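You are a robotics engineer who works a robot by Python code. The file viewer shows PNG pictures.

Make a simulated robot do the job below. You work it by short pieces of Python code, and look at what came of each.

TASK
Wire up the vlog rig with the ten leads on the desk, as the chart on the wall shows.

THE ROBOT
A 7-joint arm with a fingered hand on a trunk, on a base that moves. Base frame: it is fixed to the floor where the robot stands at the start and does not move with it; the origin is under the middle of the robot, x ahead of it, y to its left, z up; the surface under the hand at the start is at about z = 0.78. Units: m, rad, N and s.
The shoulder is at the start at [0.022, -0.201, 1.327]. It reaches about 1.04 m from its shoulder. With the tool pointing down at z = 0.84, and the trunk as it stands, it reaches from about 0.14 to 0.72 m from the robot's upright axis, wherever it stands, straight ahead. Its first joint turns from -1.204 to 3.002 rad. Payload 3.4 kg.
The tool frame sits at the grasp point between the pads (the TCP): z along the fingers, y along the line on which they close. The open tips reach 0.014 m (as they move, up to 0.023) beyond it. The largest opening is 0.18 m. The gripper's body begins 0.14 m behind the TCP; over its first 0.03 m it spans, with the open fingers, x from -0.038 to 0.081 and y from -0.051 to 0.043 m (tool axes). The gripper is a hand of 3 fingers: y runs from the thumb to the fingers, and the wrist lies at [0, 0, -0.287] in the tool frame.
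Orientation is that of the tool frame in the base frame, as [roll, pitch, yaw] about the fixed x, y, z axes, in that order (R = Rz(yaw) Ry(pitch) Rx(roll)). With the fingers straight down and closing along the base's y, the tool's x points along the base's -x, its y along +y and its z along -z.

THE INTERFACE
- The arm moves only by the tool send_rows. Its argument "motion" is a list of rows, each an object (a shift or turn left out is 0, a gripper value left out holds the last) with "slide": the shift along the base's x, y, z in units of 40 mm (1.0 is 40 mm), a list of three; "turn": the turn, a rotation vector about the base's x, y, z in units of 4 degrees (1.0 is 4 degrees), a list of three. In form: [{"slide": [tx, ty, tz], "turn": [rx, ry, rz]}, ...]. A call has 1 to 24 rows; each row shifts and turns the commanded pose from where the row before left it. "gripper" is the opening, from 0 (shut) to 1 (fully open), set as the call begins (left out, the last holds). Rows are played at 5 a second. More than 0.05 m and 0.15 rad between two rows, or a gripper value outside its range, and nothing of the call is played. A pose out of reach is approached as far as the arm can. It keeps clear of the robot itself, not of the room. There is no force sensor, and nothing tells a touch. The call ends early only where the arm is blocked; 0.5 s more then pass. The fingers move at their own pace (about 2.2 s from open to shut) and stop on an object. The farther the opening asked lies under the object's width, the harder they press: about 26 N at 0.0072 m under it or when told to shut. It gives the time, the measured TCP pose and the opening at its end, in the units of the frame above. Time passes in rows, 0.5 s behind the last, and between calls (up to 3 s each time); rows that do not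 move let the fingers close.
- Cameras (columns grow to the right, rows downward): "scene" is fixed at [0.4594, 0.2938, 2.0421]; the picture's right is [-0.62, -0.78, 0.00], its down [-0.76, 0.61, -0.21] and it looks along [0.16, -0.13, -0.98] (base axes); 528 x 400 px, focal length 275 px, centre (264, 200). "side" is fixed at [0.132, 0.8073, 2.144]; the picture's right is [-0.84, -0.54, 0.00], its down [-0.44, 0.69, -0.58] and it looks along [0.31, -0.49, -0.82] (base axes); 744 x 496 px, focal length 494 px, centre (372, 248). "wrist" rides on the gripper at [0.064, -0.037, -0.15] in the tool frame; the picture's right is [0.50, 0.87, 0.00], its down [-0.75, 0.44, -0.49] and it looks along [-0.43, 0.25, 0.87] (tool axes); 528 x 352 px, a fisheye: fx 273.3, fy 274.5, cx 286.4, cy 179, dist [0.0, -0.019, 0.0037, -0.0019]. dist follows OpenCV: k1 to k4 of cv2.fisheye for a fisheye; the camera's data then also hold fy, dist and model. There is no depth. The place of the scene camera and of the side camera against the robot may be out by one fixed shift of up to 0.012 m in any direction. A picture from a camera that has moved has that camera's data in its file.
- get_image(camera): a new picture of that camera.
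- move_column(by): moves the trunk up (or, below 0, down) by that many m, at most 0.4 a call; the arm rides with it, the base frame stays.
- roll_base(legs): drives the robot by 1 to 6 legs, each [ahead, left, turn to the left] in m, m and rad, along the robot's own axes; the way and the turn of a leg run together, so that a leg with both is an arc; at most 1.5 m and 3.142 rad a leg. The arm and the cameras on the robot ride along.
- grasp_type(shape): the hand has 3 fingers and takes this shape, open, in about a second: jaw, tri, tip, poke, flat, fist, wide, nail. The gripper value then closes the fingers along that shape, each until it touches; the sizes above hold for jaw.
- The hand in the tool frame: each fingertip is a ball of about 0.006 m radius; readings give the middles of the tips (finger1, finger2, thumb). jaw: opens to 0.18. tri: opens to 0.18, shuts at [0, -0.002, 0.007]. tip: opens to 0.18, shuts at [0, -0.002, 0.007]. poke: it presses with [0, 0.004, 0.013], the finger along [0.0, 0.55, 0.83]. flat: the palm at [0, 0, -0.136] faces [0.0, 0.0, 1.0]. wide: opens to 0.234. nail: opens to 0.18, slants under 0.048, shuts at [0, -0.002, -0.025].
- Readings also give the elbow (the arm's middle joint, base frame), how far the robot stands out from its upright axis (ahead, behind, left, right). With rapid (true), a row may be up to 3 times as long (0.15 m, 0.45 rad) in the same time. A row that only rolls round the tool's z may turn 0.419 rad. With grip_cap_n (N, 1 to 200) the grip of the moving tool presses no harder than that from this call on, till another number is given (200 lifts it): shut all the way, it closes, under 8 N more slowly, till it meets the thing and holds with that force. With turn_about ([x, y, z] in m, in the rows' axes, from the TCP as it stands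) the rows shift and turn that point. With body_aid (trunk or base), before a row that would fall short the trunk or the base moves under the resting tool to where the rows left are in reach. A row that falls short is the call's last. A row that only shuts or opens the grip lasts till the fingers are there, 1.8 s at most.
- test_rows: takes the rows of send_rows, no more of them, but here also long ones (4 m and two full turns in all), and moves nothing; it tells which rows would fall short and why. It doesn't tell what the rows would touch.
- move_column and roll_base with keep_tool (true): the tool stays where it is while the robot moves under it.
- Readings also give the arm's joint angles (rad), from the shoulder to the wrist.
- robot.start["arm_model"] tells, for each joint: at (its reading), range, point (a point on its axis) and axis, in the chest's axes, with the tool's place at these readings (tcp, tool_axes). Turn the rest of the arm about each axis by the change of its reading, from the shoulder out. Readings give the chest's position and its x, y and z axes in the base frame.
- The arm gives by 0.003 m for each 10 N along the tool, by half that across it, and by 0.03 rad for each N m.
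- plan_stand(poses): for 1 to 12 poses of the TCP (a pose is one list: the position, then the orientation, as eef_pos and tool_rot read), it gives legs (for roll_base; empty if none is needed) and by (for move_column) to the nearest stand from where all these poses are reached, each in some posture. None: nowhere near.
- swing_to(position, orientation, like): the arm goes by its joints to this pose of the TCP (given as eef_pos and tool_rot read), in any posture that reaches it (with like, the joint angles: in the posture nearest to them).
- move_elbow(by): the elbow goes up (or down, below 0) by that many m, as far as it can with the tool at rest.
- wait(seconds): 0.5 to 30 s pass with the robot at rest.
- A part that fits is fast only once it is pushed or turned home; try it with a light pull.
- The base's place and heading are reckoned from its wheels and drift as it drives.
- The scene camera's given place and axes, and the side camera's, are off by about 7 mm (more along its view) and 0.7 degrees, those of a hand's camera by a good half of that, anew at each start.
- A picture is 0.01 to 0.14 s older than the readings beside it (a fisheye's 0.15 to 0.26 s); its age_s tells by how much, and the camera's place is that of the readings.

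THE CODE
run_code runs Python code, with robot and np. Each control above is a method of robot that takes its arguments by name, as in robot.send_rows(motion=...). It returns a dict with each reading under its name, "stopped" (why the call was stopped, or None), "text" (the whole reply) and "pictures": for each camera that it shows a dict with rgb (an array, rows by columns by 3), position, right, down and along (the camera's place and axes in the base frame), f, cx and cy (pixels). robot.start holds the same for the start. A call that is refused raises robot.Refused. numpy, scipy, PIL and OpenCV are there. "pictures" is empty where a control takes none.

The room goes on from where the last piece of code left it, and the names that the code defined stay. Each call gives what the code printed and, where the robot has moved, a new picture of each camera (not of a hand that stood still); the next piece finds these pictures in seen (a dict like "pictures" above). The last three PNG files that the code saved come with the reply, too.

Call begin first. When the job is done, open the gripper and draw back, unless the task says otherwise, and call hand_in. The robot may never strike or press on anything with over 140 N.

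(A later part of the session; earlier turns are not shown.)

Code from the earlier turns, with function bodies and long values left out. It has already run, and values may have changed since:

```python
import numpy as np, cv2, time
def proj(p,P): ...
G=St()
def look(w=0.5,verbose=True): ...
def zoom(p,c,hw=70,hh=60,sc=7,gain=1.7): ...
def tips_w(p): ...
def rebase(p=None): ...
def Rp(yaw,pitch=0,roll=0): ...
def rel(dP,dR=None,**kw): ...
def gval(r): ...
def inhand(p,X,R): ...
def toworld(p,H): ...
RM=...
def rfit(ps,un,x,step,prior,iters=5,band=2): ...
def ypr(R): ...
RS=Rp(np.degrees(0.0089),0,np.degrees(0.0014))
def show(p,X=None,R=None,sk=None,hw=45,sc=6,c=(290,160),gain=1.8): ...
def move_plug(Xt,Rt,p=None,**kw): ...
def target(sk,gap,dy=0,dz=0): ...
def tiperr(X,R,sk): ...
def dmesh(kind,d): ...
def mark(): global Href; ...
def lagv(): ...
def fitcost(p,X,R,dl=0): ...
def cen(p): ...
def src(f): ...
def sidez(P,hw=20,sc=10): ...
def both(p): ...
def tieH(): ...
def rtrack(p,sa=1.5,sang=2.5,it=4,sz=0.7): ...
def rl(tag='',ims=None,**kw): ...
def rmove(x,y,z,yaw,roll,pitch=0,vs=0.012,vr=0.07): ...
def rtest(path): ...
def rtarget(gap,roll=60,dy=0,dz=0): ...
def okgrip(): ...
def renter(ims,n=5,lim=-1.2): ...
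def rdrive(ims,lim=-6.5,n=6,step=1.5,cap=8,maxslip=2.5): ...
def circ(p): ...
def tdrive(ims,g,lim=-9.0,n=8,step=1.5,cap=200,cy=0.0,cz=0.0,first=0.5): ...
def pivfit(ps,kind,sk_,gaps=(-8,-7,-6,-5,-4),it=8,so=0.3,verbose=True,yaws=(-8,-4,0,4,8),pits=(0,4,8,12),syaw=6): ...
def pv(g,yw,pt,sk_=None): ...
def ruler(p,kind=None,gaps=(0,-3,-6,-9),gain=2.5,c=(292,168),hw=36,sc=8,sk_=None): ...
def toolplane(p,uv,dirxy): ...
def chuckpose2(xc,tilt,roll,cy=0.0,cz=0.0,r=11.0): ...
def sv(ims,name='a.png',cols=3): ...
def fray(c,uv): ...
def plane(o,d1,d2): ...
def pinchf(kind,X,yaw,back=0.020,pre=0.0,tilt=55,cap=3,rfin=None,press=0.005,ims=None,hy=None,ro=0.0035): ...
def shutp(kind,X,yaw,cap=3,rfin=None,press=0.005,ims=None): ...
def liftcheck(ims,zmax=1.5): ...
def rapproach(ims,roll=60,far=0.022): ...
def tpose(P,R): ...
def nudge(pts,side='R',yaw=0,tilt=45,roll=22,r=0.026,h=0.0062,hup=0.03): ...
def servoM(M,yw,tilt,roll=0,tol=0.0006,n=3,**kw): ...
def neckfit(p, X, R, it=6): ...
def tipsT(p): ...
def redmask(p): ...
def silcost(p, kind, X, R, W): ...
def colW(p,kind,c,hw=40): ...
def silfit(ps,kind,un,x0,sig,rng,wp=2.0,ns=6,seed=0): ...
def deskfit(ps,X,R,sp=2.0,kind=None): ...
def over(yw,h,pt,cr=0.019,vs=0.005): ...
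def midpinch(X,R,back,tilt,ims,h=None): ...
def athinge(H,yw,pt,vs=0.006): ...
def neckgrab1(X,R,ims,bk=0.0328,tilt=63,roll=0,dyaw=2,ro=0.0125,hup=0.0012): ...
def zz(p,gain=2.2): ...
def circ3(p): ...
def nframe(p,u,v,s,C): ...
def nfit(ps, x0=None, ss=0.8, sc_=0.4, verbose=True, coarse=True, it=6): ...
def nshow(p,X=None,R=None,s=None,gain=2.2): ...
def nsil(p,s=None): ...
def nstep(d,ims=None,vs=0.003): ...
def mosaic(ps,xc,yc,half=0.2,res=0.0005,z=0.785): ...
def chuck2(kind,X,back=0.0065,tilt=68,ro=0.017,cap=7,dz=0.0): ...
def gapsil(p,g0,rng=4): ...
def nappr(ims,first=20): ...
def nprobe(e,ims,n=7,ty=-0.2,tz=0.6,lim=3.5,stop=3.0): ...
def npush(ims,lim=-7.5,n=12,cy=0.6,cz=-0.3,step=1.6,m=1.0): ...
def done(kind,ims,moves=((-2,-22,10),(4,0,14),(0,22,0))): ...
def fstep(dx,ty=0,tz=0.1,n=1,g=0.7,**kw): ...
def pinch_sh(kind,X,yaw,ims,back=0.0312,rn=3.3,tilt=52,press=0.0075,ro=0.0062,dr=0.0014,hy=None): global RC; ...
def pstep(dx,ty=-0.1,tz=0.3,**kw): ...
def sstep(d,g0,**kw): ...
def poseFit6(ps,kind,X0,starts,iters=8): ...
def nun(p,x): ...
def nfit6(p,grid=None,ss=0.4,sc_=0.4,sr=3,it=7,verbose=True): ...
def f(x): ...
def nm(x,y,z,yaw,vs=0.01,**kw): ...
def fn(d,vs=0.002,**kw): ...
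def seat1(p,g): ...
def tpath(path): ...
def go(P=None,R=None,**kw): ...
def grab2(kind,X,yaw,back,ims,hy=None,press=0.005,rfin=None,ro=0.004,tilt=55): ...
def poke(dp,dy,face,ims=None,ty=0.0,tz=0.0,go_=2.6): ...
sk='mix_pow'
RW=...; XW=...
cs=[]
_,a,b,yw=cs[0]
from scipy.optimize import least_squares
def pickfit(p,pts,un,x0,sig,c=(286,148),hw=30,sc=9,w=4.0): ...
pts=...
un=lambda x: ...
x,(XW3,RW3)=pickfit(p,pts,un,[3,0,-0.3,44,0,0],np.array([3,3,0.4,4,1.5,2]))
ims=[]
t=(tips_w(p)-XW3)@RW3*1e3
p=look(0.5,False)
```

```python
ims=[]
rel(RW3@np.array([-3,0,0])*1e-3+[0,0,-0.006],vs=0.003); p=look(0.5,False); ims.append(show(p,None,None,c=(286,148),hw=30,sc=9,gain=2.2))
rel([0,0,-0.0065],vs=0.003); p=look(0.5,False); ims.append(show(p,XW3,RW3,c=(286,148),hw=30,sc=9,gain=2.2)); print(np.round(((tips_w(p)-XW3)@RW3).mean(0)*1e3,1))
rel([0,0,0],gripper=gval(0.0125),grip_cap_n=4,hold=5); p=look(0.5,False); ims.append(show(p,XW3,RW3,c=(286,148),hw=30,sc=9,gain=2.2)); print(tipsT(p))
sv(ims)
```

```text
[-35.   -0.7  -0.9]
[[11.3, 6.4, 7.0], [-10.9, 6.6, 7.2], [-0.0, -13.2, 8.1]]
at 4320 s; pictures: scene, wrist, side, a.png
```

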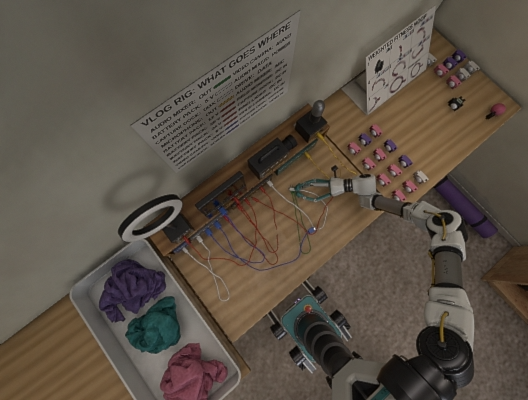

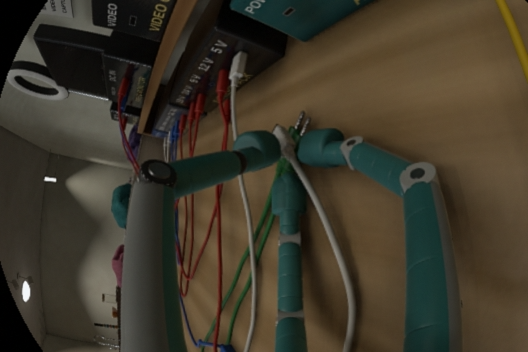

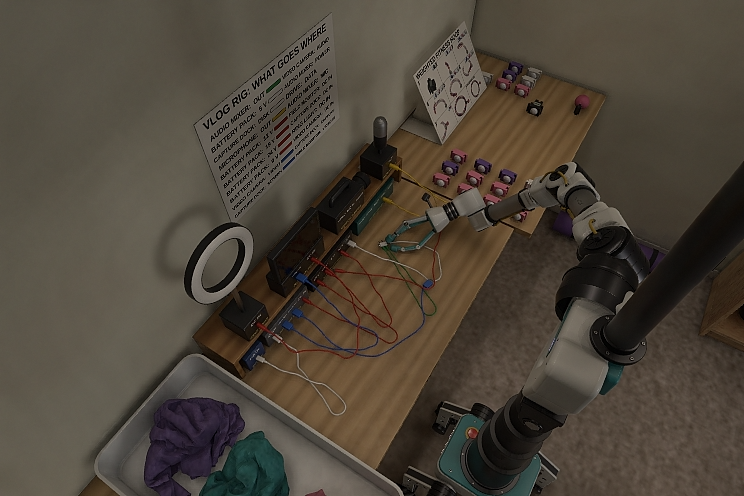

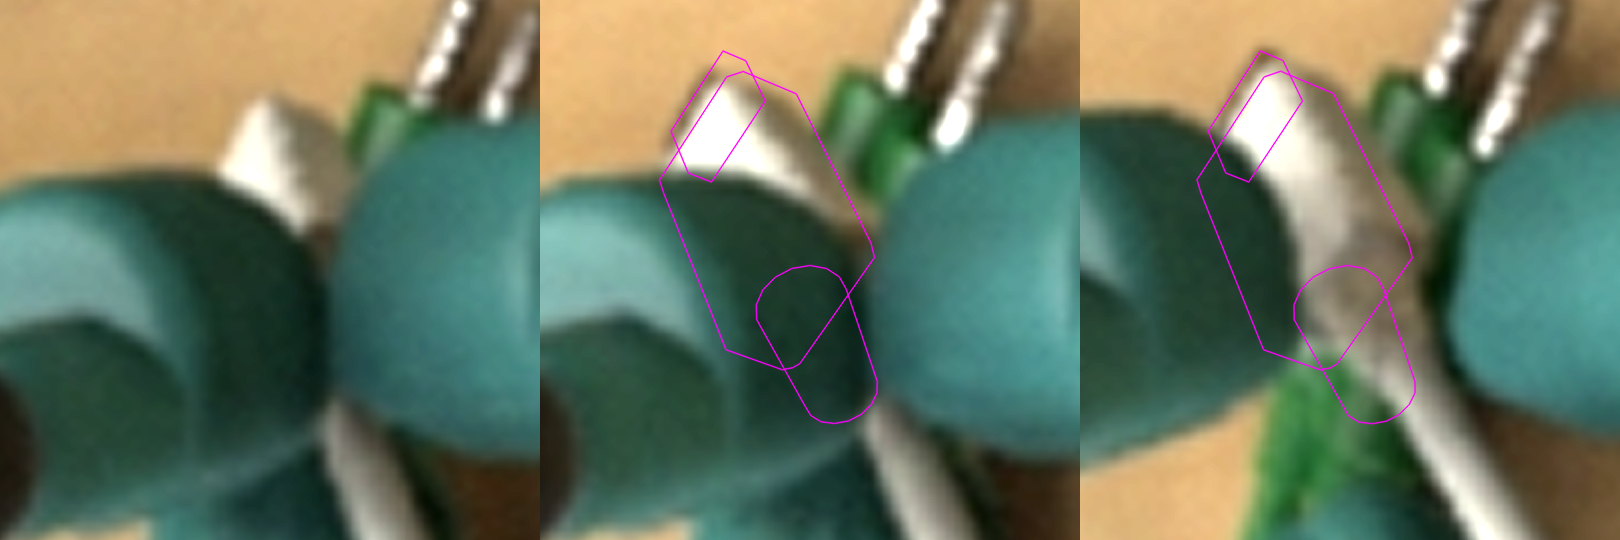

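```python
pts=[((6.5,-4.0,1.15),(188,50)),((0,-5.8,3.4),(194,66)),((0,-6.2,-3.0),(254,85)),((-23.4,-6.2,-3.0),(346,238)),((-32.4,0,0),(305,372))]
x,(XW3,RW3)=pickfit(p,pts,un,[2,-2,-0.5,46,0,1],np.array([3,3,0.4,4,1.5,2]))
t=(tips_w(p)-XW3)@RW3*1e3; print(np.round(t,1).tolist(),np.round(t.mean(0),1))
ims=[show(p,XW3,RW3,c=(286,148),hw=30,sc=9,gain=2.2)]
for k in range(3):
    e=np.array([-28.3,0.5,0.0])-t.mean(0)
    if np.abs(e).max()<0.7: break
    rel(RW3@e*1e-3*(0.9 if k==0 else 0.7),vs=0.002); p=look(0.5,False); t=(tips_w(p)-XW3)@RW3*1e3; print(np.round(t,1).tolist(),np.round(t.mean(0),1),tipsT(p))
ims.append(show(p,XW3,RW3,c=(286,148),hw=30,sc=9,gain=2.2)); sv(ims)
```

```text
pick [ 0.1 -2.7 -0.7 47.4 -2.1  1. ] res [[-5.0, 1.0], [-4.0, -3.0], [5.0, -1.0], [0.0, 5.0], [1.0, -2.0]]
[[-36.3, -9.6, -6.1], [-37.1, 12.6, -5.7], [-29.0, 1.5, 12.2]] [-34.1   1.5   0.1]
[[-31.0, -9.5, -7.3], [-32.0, 12.4, -5.6], [-23.9, 1.3, 12.4]] [-28.9   1.4  -0.2] [[11.0, 7.6, 7.7], [-10.9, 6.6, 7.2], [-0.0, -13.2, 8.1]]
[[-30.5, -9.8, -6.4], [-31.0, 11.7, -4.9], [-22.9, 0.6, 13.1]] [-28.1   0.8   0.6] [[10.6, 7.6, 7.1], [-10.9, 6.6, 7.2], [0.0, -13.2, 8.1]]
at 4323 s; pictures: scene, wrist, side, a.png
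```

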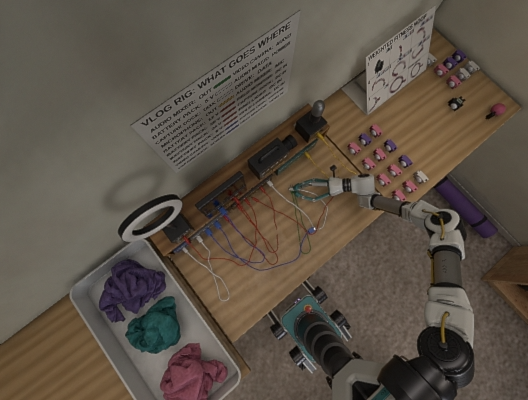

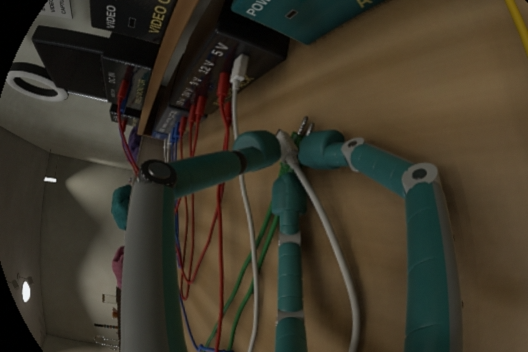

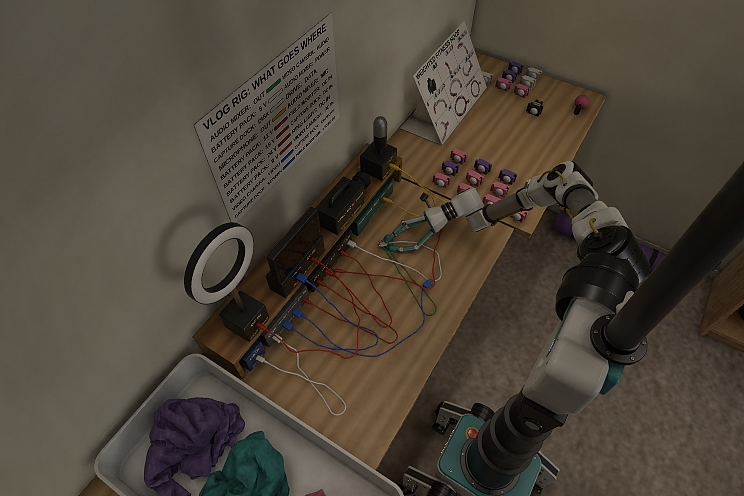

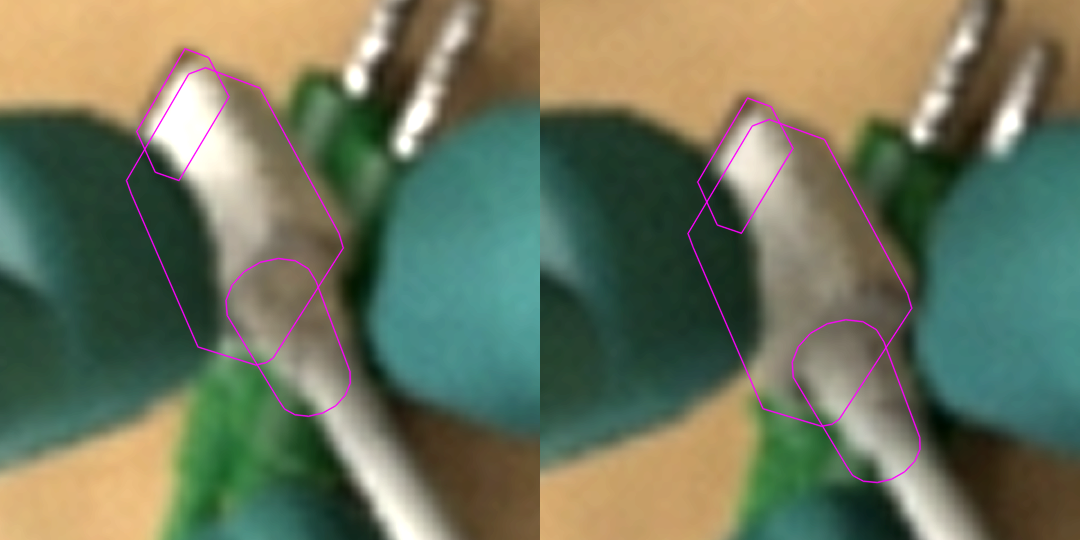

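```python
ims=[]
rel([0,0,0],gripper=gval(0.0075),grip_cap_n=4,hold=6); p=look(0.5,False); c_,r_=circ3(p); print(tipsT(p),G.r['width'],np.round(c_*1e3,1),round(r_*1e3,1)); ims.append(show(p,XW3,RW3,c=(286,148),hw=30,sc=9,gain=2.2))
print(np.round((tips_w(p)-XW3)@RW3*1e3,1).tolist())
sv(ims)
```

```text
[[6.5, 3.5, 7.2], [-7.8, 3.6, 7.9], [-0.1, -5.7, 6.5]] 0.0001 [-0.7  1.6  7.3] 7.4
[[-29.4, -5.9, -2.5], [-29.4, 8.4, -2.4], [-27.2, 0.5, 6.6]]
at 4325 s; pictures: scene, wrist, side, a.png
```

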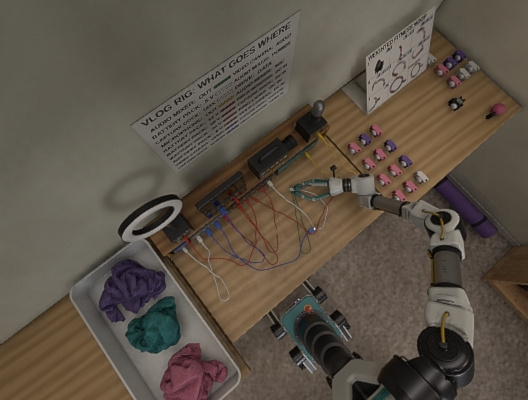

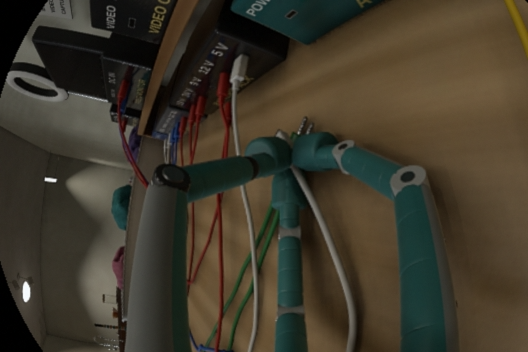

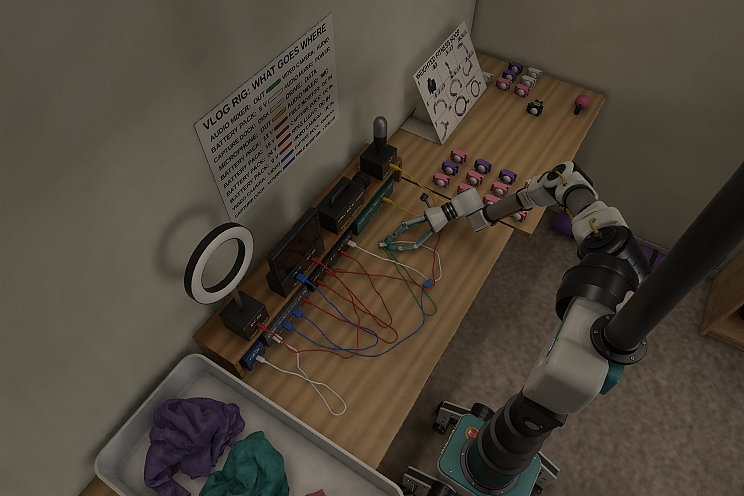

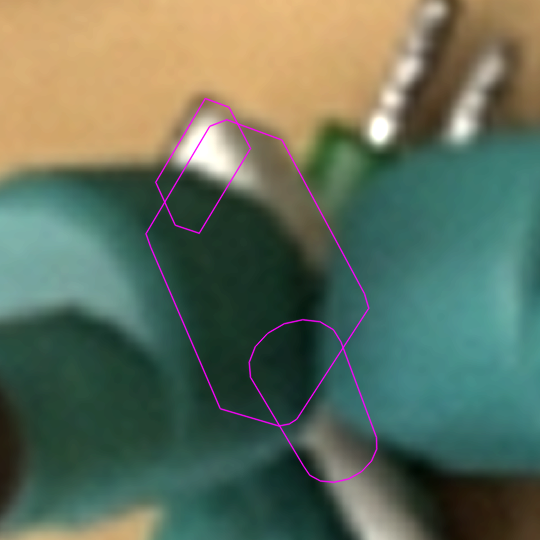

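```python
ims=[]
rel([0,0,0],gripper=0,grip_cap_n=7,hold=4); p=look(0.5,False); c_,r_=circ3(p); print(tipsT(p),G.r['width'],np.round(c_*1e3,1),round(r_*1e3,1)); ims.append(show(p,XW3,RW3,c=(286,148),hw=30,sc=9,gain=2.2))
G.H=inhand(p,XW3,RW3)
rel([0,0,0.008],vs=0.004); p=look(0.5,False); c_,r_=circ3(p); print(tipsT(p),G.r['width'],np.round(c_*1e3,1),round(r_*1e3,1)); ims.append(show(p,*toworld(p,G.H),c=(286,148),hw=30,sc=9,gain=2.2))
sv(ims)
```

```text
[[6.4, 3.8, 7.7], [-7.8, 3.6, 7.9], [-0.1, -5.7, 6.5]] 0.0001 [-0.7  1.6  7.5] 7.4
[[6.4, 3.8, 7.7], [-8.1, 3.8, 6.4], [-0.1, -5.7, 6.5]] 0.0001 [-0.8  1.8  6.9] 7.5
at 4329 s; pictures: scene, wrist, side, a.png
```

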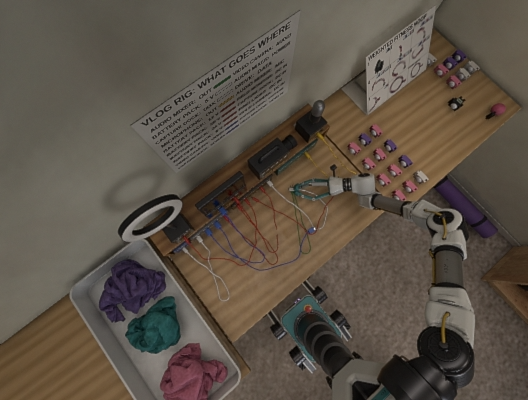

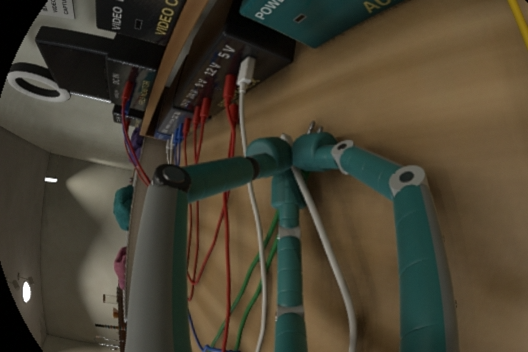

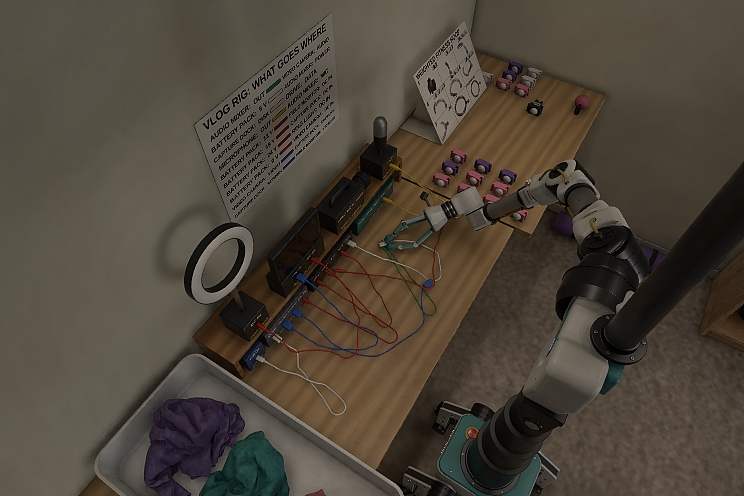

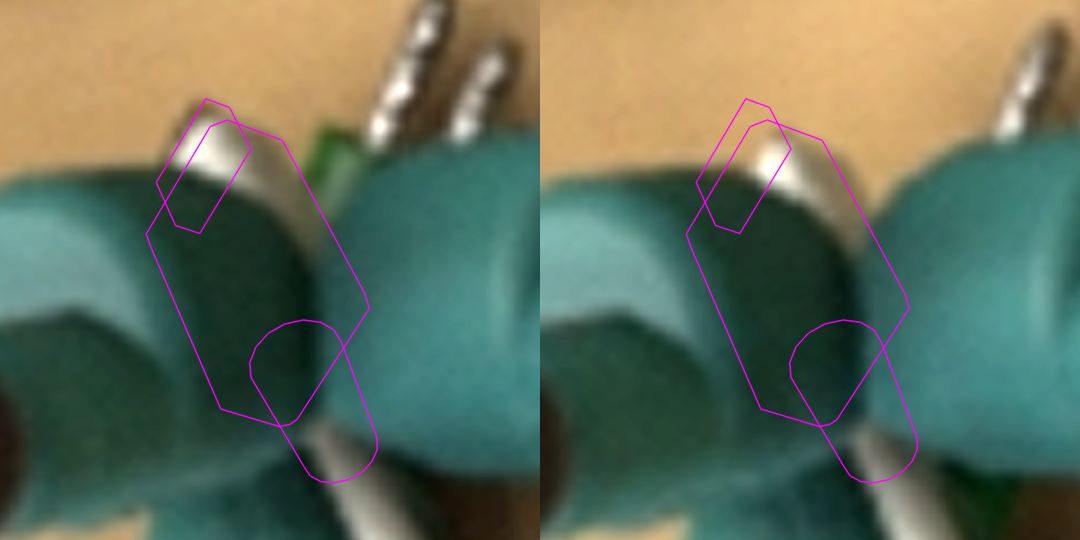

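```python
ims=[]
rel([0,0,-0.008],vs=0.003); p=look(0.5,False); print(np.round(((tips_w(p)-XW3)@RW3).mean(0)*1e3,1))
rel([0,0,0],gripper=gval(0.0112),grip_cap_n=4,hold=5); p=look(0.5,False); ims.append(show(p,XW3,RW3,c=(286,148),hw=30,sc=9,gain=2.2)); t=(tips_w(p)-XW3)@RW3*1e3; print(tipsT(p),np.round(t.mean(0),1))
sv(ims)
```

```text
[-29.5   1.1   0.5]
[[10.2, 6.1, 7.3], [-10.2, 6.2, 7.2], [0.1, -12.1, 6.6]] [-29.2   0.1   0.1]
at 4332 s; pictures: scene, wrist, side, a.png
```

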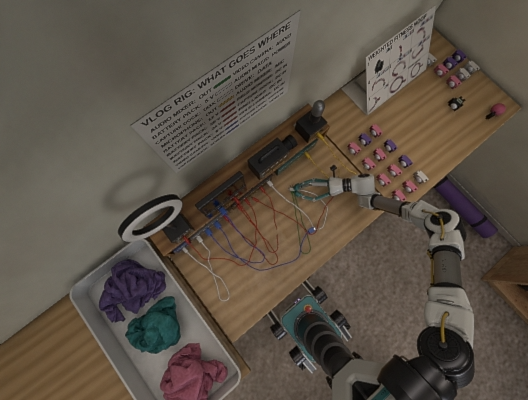

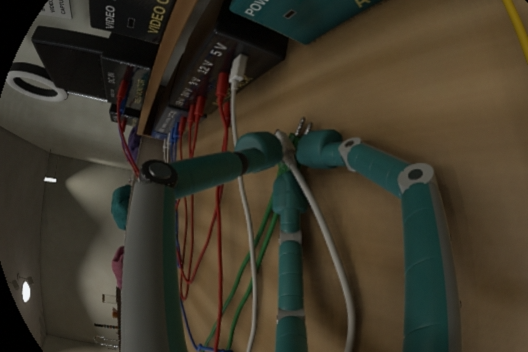

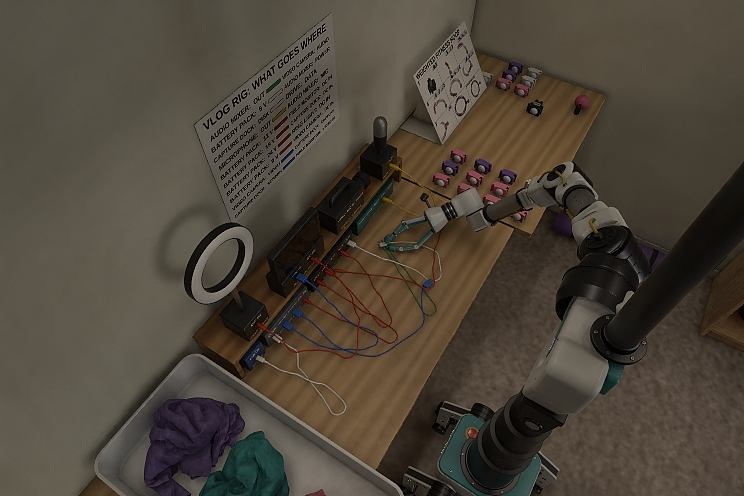

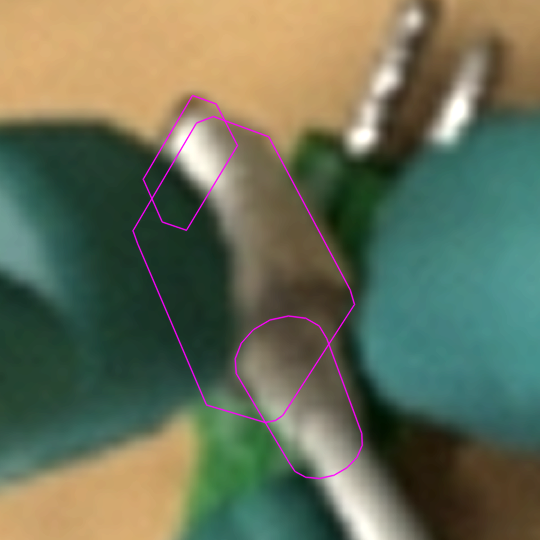

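```python
ims=[]
for k in range(3):
    e=np.array([-28.2,0.3,-1.4])-t.mean(0)
    if np.abs(e).max()<0.55: break
    rel(RW3@e*1e-3*(0.9 if k==0 else 0.7),vs=0.002); p=look(0.5,False); t=(tips_w(p)-XW3)@RW3*1e3; print(np.round(t,1).tolist(),np.round(t.mean(0),1),tipsT(p))
rel([0,0,0],gripper=gval(0.0072),grip_cap_n=4,hold=6); p=look(0.5,False); c_,r_=circ3(p); print(tipsT(p),G.r['width'],np.round(c_*1e3,1),round(r_*1e3,1)); ims.append(show(p,XW3,RW3,c=(286,148),hw=30,sc=9,gain=2.2))
print(np.round((tips_w(p)-XW3)@RW3*1e3,1).tolist())
sv(ims)
```

```text
[[-29.7, -9.9, -6.0], [-30.6, 11.0, -6.6], [-24.4, 0.4, 10.5]] [-28.2   0.5  -0.7] [[10.7, 5.0, 6.8], [-10.2, 6.2, 7.2], [0.1, -12.1, 6.6]]
[[-29.5, -10.0, -6.1], [-30.4, 10.9, -6.8], [-24.2, 0.4, 10.3]] [-28.    0.4  -0.8] [[10.7, 5.0, 6.8], [-10.2, 6.2, 7.2], [0.1, -12.1, 6.6]]
[[-28.8, -9.4, -6.4], [-30.5, 10.7, -6.5], [-24.3, 0.2, 10.6]] [-27.8   0.5  -0.8] [[9.9, 5.3, 7.8], [-10.2, 6.2, 7.2], [0.1, -12.1, 6.6]]
[[6.1, 3.2, 7.5], [-7.7, 3.9, 7.7], [0.1, -8.1, 7.3]] 0.0019 [-1.  -0.3  7.5] 7.9
[[-28.6, -5.5, -5.4], [-29.2, 8.3, -5.8], [-25.1, 0.4, 5.4]]
at 4338 s; pictures: scene, wrist, side, a.png
```

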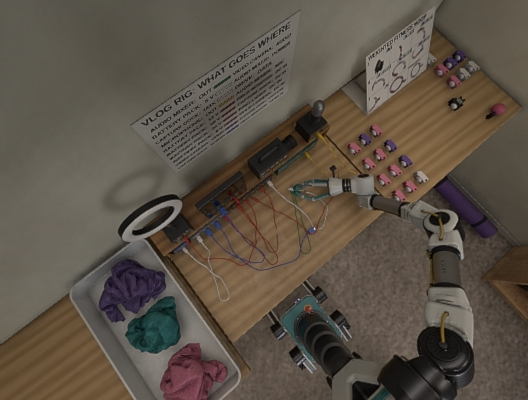

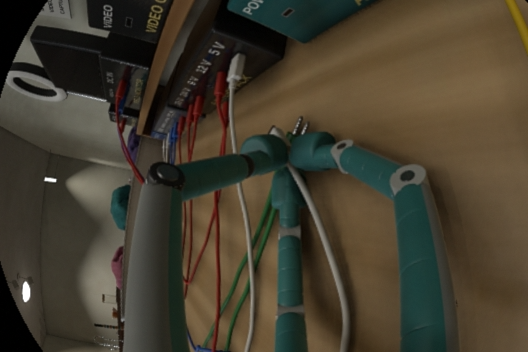

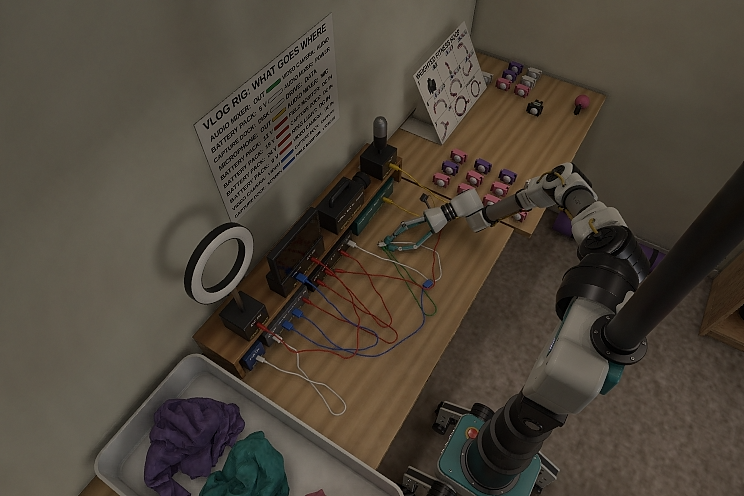

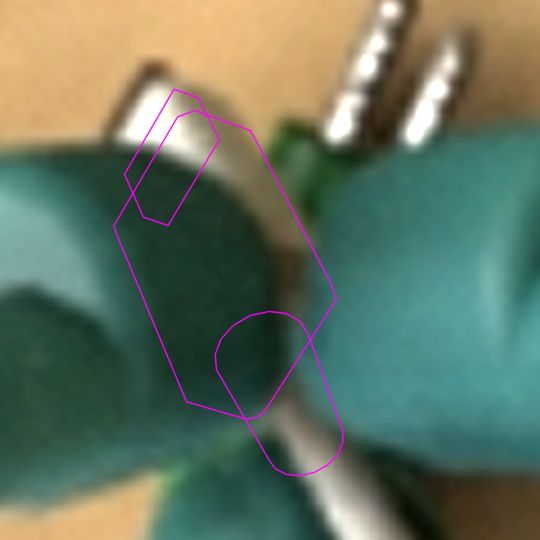

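```python
ims=[]
rel([0,0,0],gripper=0,grip_cap_n=6.5,hold=4); p=look(0.5,False); c_,r_=circ3(p); print(tipsT(p),G.r['width'],np.round(c_*1e3,1),round(r_*1e3,1)); ims.append(show(p,XW3,RW3,c=(286,148),hw=30,sc=9,gain=2.2))
G.H=inhand(p,XW3,RW3)
rel([0,0,0.008],vs=0.004); p=look(0.5,False); c_,r_=circ3(p); print(tipsT(p),G.r['width'],np.round(c_*1e3,1),round(r_*1e3,1)); ims.append(show(p,*toworld(p,G.H),c=(286,148),hw=30,sc=9,gain=2.2))
rel([0,0,0.008],vs=0.004); p=look(0.5,False); c_,r_=circ3(p); print(tipsT(p),G.r['width'],np.round(c_*1e3,1),round(r_*1e3,1)); ims.append(show(p,*toworld(p,G.H),c=(286,148),hw=30,sc=9,gain=2.2))
sv(ims)
```

```text
[[6.1, 3.2, 7.5], [-7.1, 4.0, 7.5], [0.1, -8.1, 7.3]] 0.0031 [-0.7 -0.4  7.4] 7.7
[[6.1, 3.2, 7.5], [-7.1, 4.0, 7.5], [-0.2, -7.0, 6.6]] 0.0026 [-0.7  0.3  7.2] 7.4
[[6.1, 3.2, 7.5], [-7.1, 4.0, 7.5], [-0.2, -7.0, 6.6]] 0.0026 [-0.7  0.3  7.2] 7.4
at 4343 s; pictures: scene, wrist, side, a.png
```

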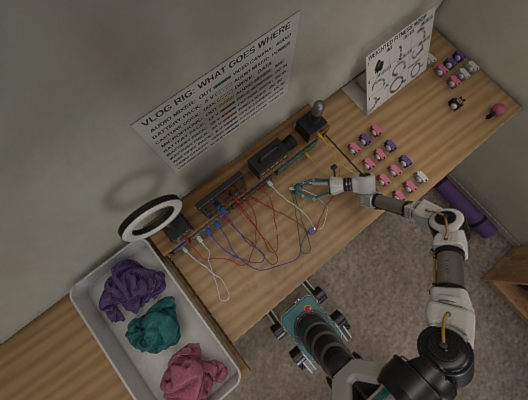

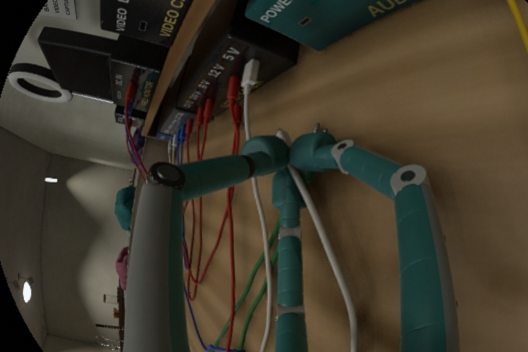

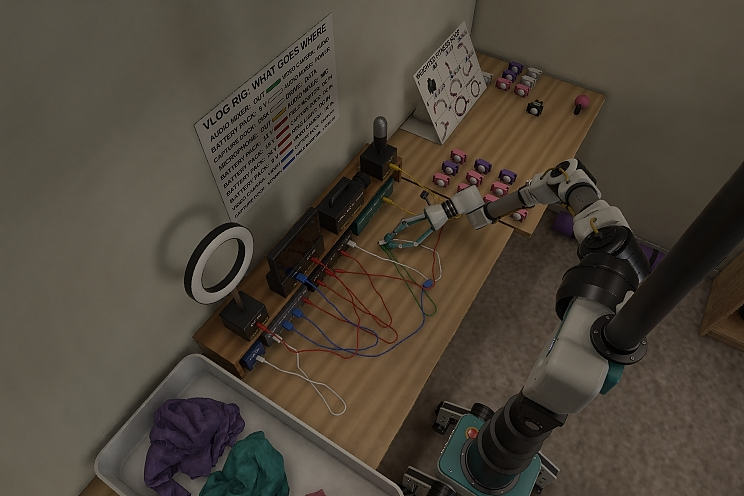

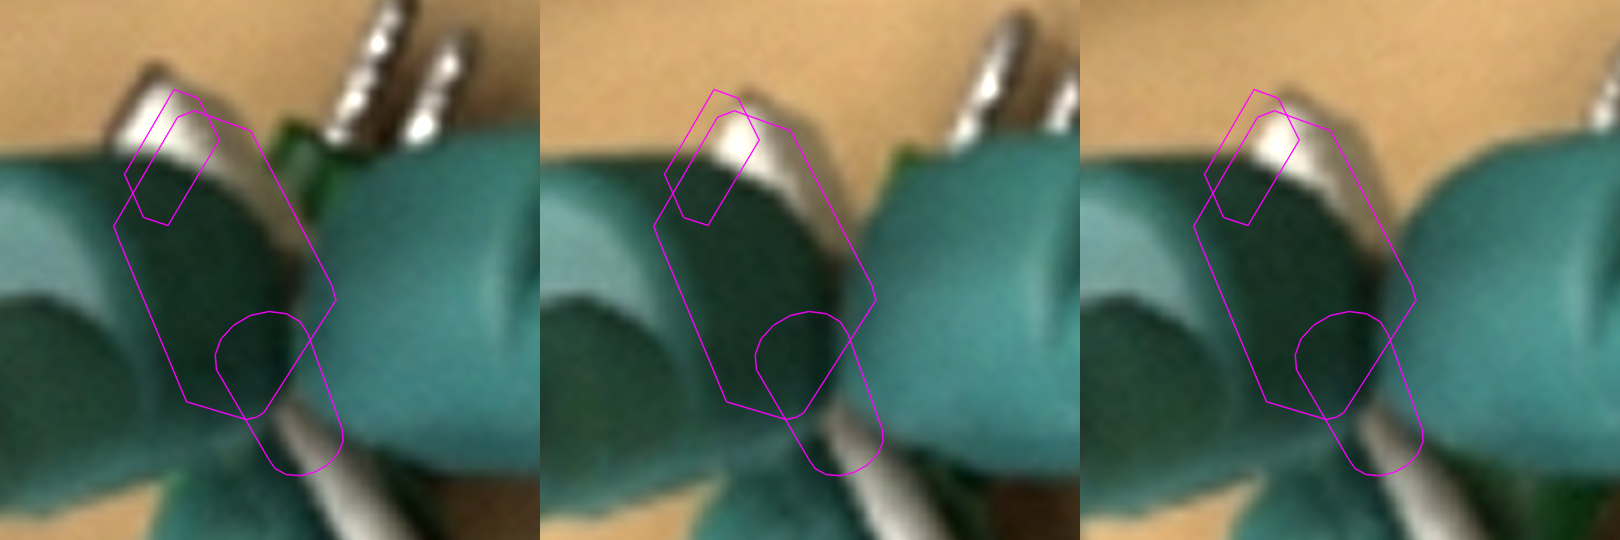

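```python
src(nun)
G.kind='usbc'; G.Cn=circ3(p)[0]+np.array([0.0006,0,0]); print(G.Cn)
pts=[((6.5,-4.0,1.15),(209,93)),((0,-5.8,3.4),(213,110)),((0,-6.2,-3.0),(270,130))]
for s_ in (29,30.5,32):
    x,(X,R)=pickfit(p,pts,lambda x:nun(p,np.array([x[0],x[1],s_,0,0,0.1,x[2]])),[3,14,-3],np.array([10,10,2]),w=3); print(s_,np.round(X*1e3,1),np.round(ypr(R),1))
G.sn=30.5; x,(X,R)=pickfit(p,pts,lambda x:nun(p,np.array([x[0],x[1],G.sn,0,0,0.1,x[2]])),[3,14,-3],np.array([10,10,2]),w=3)
G.xn=np.array([x[0],x[1],G.sn,0,0,0.1,x[2]]); G.H=inhand(p,X,R)
sv([show(p,None,None,c=(284,138),hw=18,sc=15,gain=2.2),show(p,X,R,c=(284,138),hw=18,sc=15,gain=2.2)])
```

```text
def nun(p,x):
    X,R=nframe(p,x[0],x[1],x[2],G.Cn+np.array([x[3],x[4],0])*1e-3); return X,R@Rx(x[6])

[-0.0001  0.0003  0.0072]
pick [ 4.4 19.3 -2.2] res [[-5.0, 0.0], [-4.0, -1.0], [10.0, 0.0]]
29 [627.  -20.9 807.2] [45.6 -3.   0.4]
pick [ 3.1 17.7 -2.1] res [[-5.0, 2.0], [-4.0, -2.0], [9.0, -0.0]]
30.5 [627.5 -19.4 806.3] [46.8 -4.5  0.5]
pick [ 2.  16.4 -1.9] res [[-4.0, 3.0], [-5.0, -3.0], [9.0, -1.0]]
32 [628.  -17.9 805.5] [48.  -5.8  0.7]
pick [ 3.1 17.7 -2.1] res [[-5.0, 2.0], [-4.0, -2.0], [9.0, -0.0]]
at 4343 s; pictures: a.png
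```

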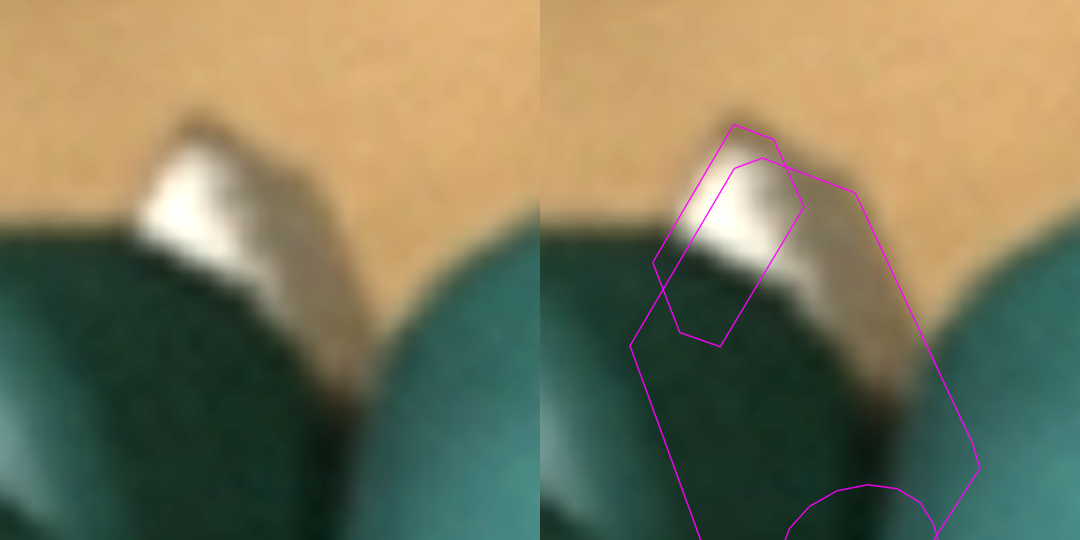

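```python
G.sn=31.0; x,(X,R)=pickfit(p,pts,lambda x:nun(p,np.array([x[0],x[1],G.sn,0,0,0.1,x[2]])),[3,14,-3],np.array([10,10,2]),w=3)
G.xn=np.array([x[0],x[1],G.sn,0,0,0.1,x[2]]); G.H=inhand(p,X,R)
path=[(0.645,-0.028,0.817,35),(0.662,-0.038,0.818,18),(0.680,-0.0455,0.816,0.5)]
print(tpath(path+[(0.714,-0.0452,0.8158,0.5)])); ims=[]
def cshow(p,X=None,R=None,s=None,gain=2.2): return show(p,X,R,s,c=(282,138),hw=18,sc=15,gain=gain)
for q in path:
    move_plug(np.array(q[:3]),Rp(q[3]),vs=0.01,vr=0.05); p=look(0.5,False); X,R=toworld(p,G.H); print(np.round(X*1e3,1),np.round(ypr(R),1),tipsT(p),G.r['width'],G.r['joint angles'],G.r['elbow']); ims.append(cshow(p,X,R))
sv(ims)
```

```text
pick [ 2.7 17.3 -2. ] res [[-4.0, 2.0], [-4.0, -2.0], [9.0, -0.0]]
every row is in reach
[645.9 -27.6 817.1] [35.3  0.2  0.3] [[6.1, 3.2, 7.5], [-7.1, 4.0, 7.5], [-0.2, -7.0, 6.6]] 0.0026 [0.572, 1.1, -1.449, 1.372, 0.73, 0.583, -2.78] [0.1336, -0.2314, 1.1609]
[662.  -38.5 818.8] [17.6  0.2 -0.2] [[6.1, 3.2, 7.5], [-7.1, 4.0, 7.5], [-0.2, -7.0, 6.6]] 0.0026 [-0.056, 0.812, -0.457, 1.604, 0.648, 0.063, -3.037] [0.0361, -0.1746, 1.0491]
[679.8 -44.8 815.4] [ 0.9 -0.4 -0.1] [[6.1, 3.2, 7.5], [-7.1, 4.0, 7.5], [-0.2, -7.0, 6.6]] 0.0026 [-0.11, 0.325, -0.098, 1.625, 0.136, -0.213, -2.929] [0.0078, -0.0242, 0.9604]
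at 4350 s; pictures: scene, wrist, side, a.png
```

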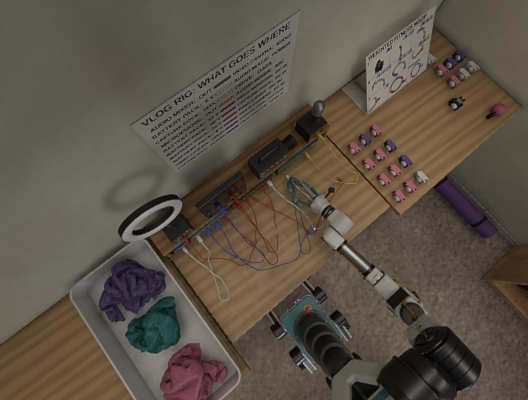

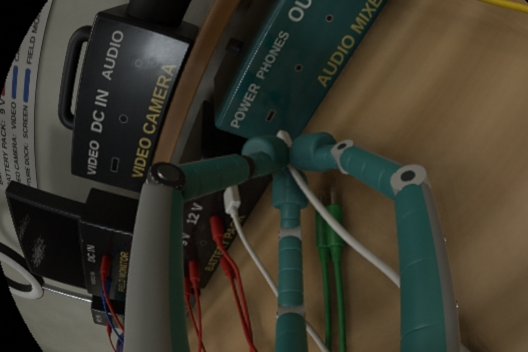

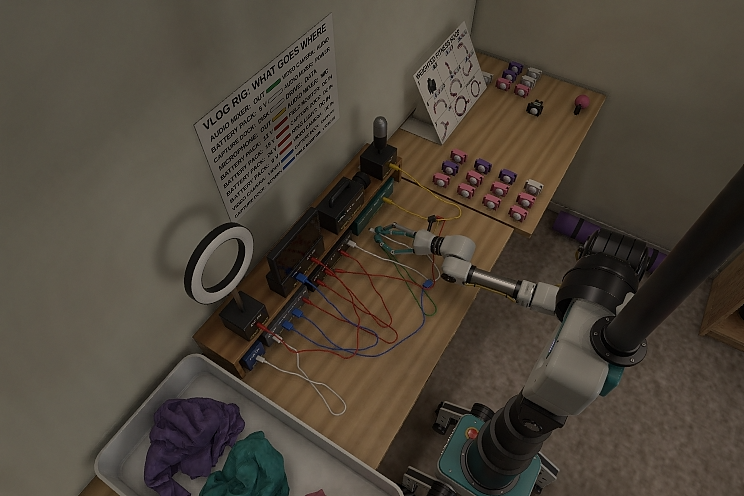

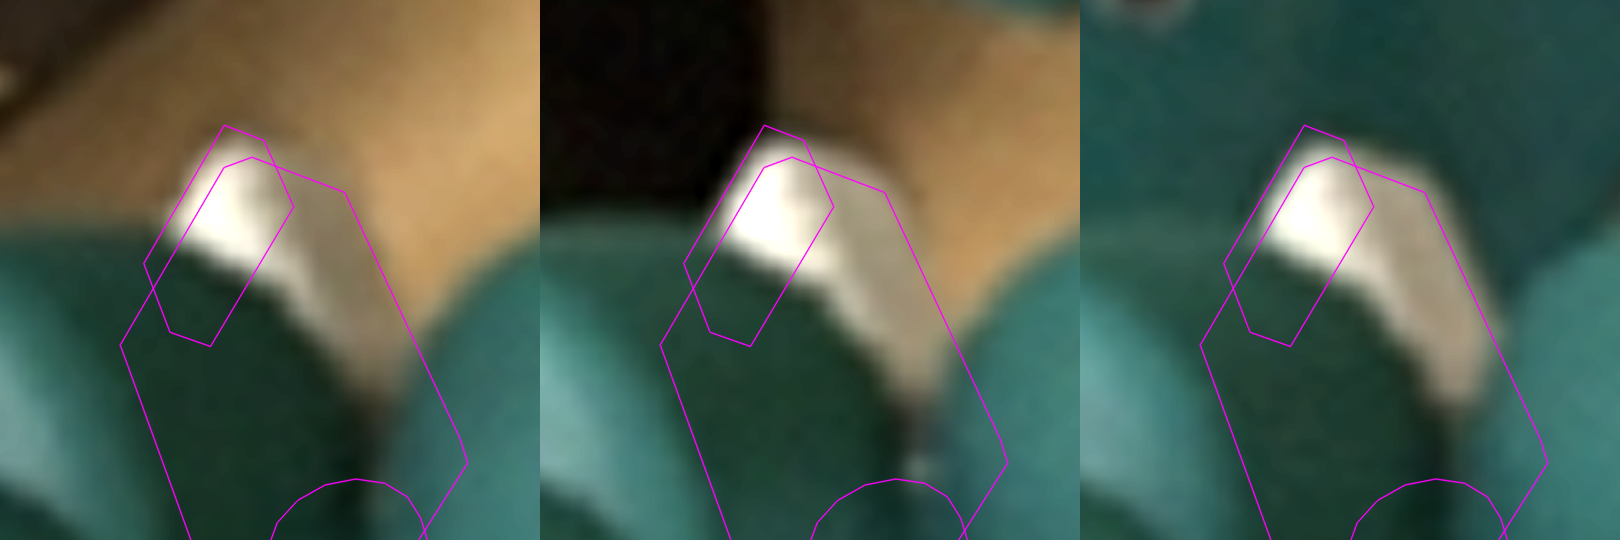

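```python
r=robot.move_elbow(by=0.07); G.r=r; p=look(0.5,False); rebase(); print(G.r['joint angles'],G.r['elbow'],tipsT(p))
def wire(o,fw,p,X,R,kind='usbc'):
    m=RM[kind]; L,w,h=m['Lb'],m['wb']/2,m['hb']/2
    for a,b in (((0,-w+.5,h-.3),(-L,-w+.5,h-.3)),((-L,-w+.5,h-.3),(-L,-w,-h+.5)),((-L,-w+.5,h-.3),(-L,w,h))):
        u=fw(proj(p,X+np.array([a,b])*1e-3@R.T)); cv2.line(o,tuple(np.round(u[0]).astype(int)),tuple(np.round(u[1]).astype(int)),(0,255,255),1,cv2.LINE_AA)
ims=[cshow(p,gain=2.5)]
for s_ in (31,32.5,34):
    G.sn=s_; G.xn=np.array([2.7-(s_-31)*0.75,17.3-(s_-31)*0.7,s_,0,0,0.3,-2]); x0=G.xn.copy(); xp=x0.copy(); xp[5]=0.35
    x,sd,c,_=rfit([p],lambda x:(dmesh('usbc',x[5]),)+nun(p,x),x0,np.array([.5,.5,.3,.25,.25,.2,1.5]),lambda x:(x-xp)/[5,5,0.05,0.1,0.1,0.2,2],8)
    X,R=nun(p,x); print(np.round(x,2),round(c,2),np.round(tiperr(X,R,sk),1),np.round(ypr(RS.T@R),1))
    o=cshow(p,X,R,gain=2.5); _,fw,_=zoom(p,(282,138),18,18,15,1); wire(o,fw,p,X,R); ims.append(o)
sv(ims,cols=2)
```

```text
[-0.099, 0.442, -0.192, 1.475, -0.654, -0.07, -2.012] [0.0137, -0.0657, 0.9754] [[6.1, 3.2, 7.5], [-7.1, 4.0, 7.5], [-0.2, -7.0, 6.6]]
[ 3.65 15.49 31.   -0.03 -0.03  0.32 -4.96] 0.23 [-28.    0.3  -1.5] [-0.5 -2.2 -3.2]
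[ 2.11 14.22 32.5  -0.04 -0.03  0.33 -4.56] 0.22 [-26.6   1.4  -2.4] [ 1.  -3.5 -2.8]
[ 1.63 14.16 34.   -0.03 -0.03  0.4  -3.9 ] 0.2 [-25.1   1.7  -2.5] [ 1.5 -3.5 -2.1]
at 4352 s; pictures: scene, wrist, side, a.png
```

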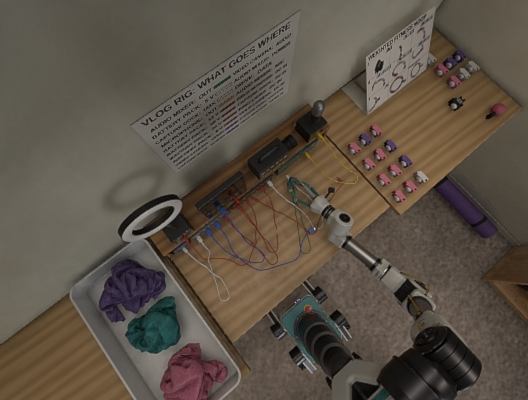

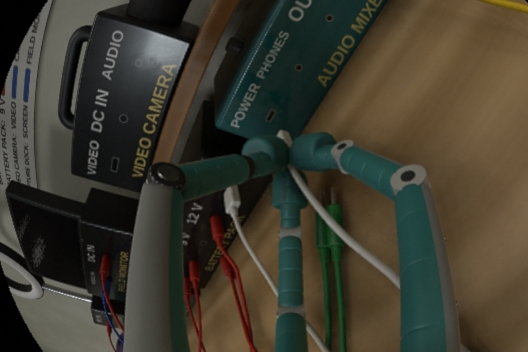

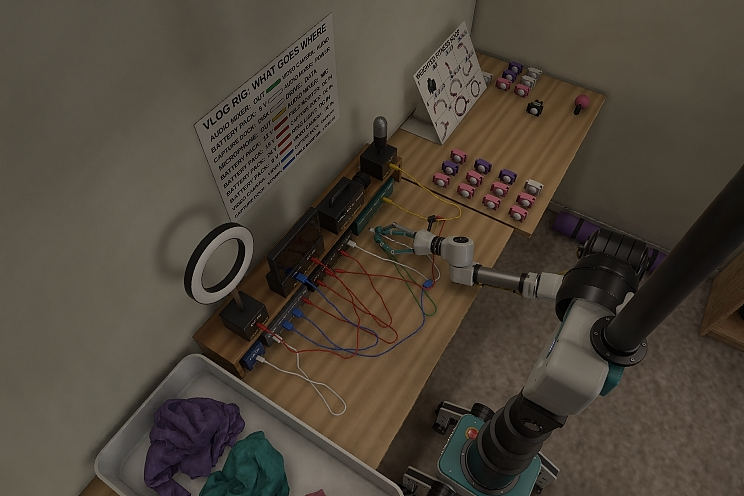

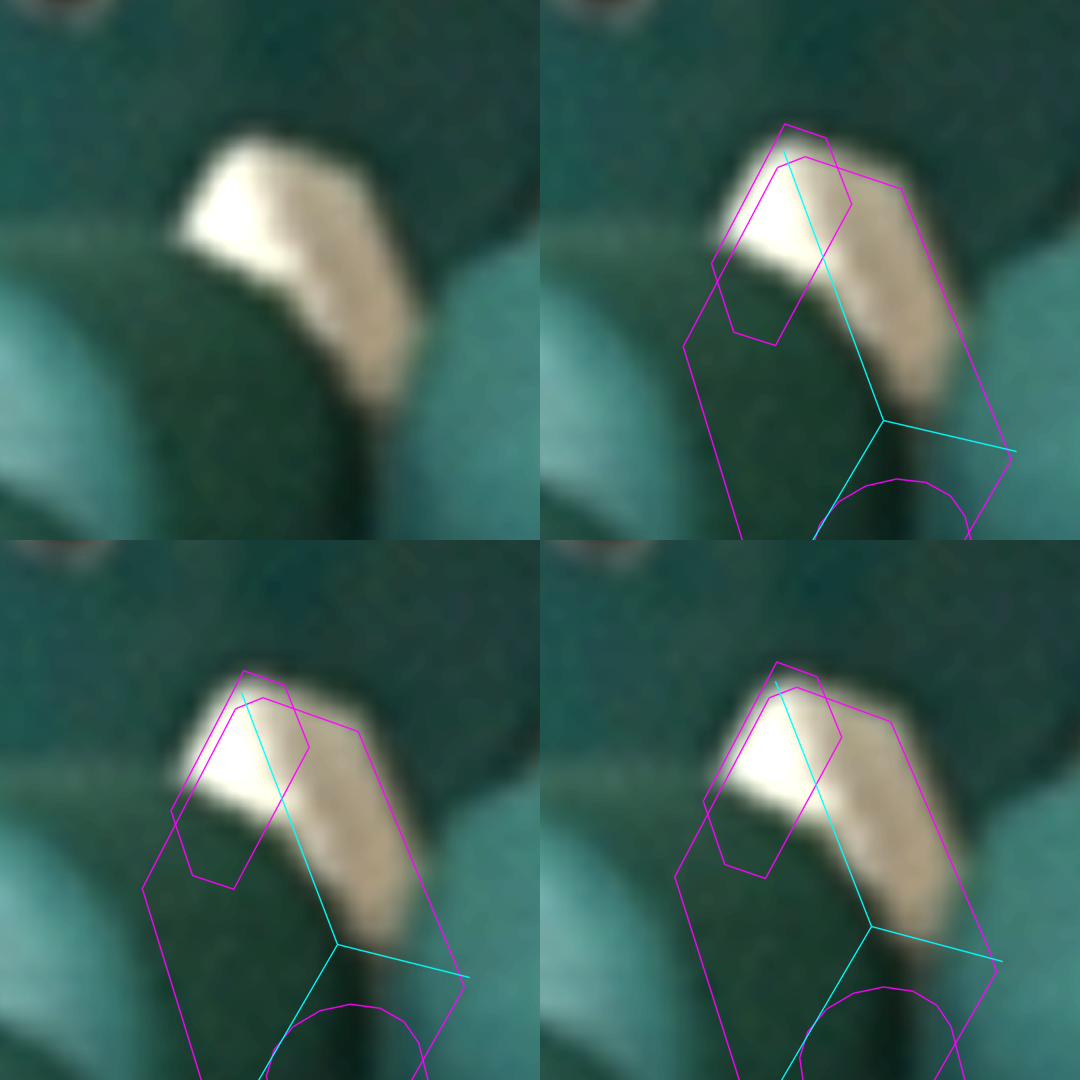

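```python
RM['usbc0']=dict(RM['usbc'],Lt=0.05,wt=4,ht=1)
def ufit(p,verbose=False):
    x0=np.array(G.xn,float); xp=x0.copy(); xp[2]=G.sn; xp[3:5]=0; xp[5]=0.45; xp[6]=G.rl
    x,sd,c,_=rfit([p],lambda x:(dmesh('usbc0',x[5]),)+nun(p,x),x0,np.array([.5,.5,.3,.25,.25,.2,1.5]),lambda x:(x-xp)/[5,5,0.03,0.05,0.05,0.1,1.5],8)
    G.xn=x; X,R=nun(p,x); G.H=inhand(p,X,R); G.cost=c; return X,R
def un_(d,vs=0.002,ims=None,**kw):
    rel(RS@np.array(d)*1e-3,vs=vs,**kw); p=look(0.5,False); X,R=ufit(p); e=tiperr(X,R,sk)
    print(np.round(d,1),'| x',np.round(G.xn[[0,1,5,6]],1),'tip',np.round(e,1),np.round(ypr(RS.T@R),1),'cen',np.round(cen(p),1),'lag',np.round(lagv(),1),G.r['width'],'c %.2f'%G.cost)
    if ims is not None: ims.append(cshow(p,X,R,sk,gain=3))
    return p,X,R,e
G.sn=33.5; G.rl=-3.0; G.xn=np.array([1.8,14.2,33.5,0,0,0.45,-3.0]); X,R=ufit(p); print(np.round(G.xn,2),G.cost,np.round(tiperr(X,R,sk),1),np.round(ypr(RS.T@R),1))
ims=[cshow(p,X,R,gain=2.5)]
move_plug(*target(sk,0.012),vs=0.006,vr=0.03); p=look(0.5,False); mark(); p,X,R,e=un_([0,0,0],ims=ims); print(G.r['joint angles'],G.r['elbow'])
p,X,R,e=un_([-5-e[0],-e[1],-e[2]],vs=0.004,ims=ims); print(G.r['joint angles'],G.r['elbow'])
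sv(ims)
```

```text
[ 2.72 13.96 33.5  -0.01 -0.01  0.44 -3.97] 0.1882312297821045 [-25.6   0.9  -2.7] [ 0.4 -3.7 -2.3]
[0 0 0] | x [ 3.  13.5  0.5 -4. ] tip [-11.9   0.4  -0.2] [-0.3 -0.3  0.2] cen [-51.9   1.    0.3] lag [-0.5 -0.  -0.1] 0.0026 c 0.36
[-0.065, 0.307, -0.073, 1.384, -0.684, 0.068, -2.089] [0.0252, -0.0172, 0.9576]
[ 6.9 -0.4  0.2] | x [ 2.3 13.5  0.5 -2.7] tip [-4.8  1.3 -0.2] [ 0.3 -0.2  1.4] cen [-44.8   1.3   0.2] lag [-0.4  0.8 -0.3] 0.0027 c 0.23
[-0.045, 0.307, -0.08, 1.367, -0.684, 0.068, -2.087] [0.0331, -0.0198, 0.9579]
at 4356 s; pictures: scene, wrist, side, a.png
```

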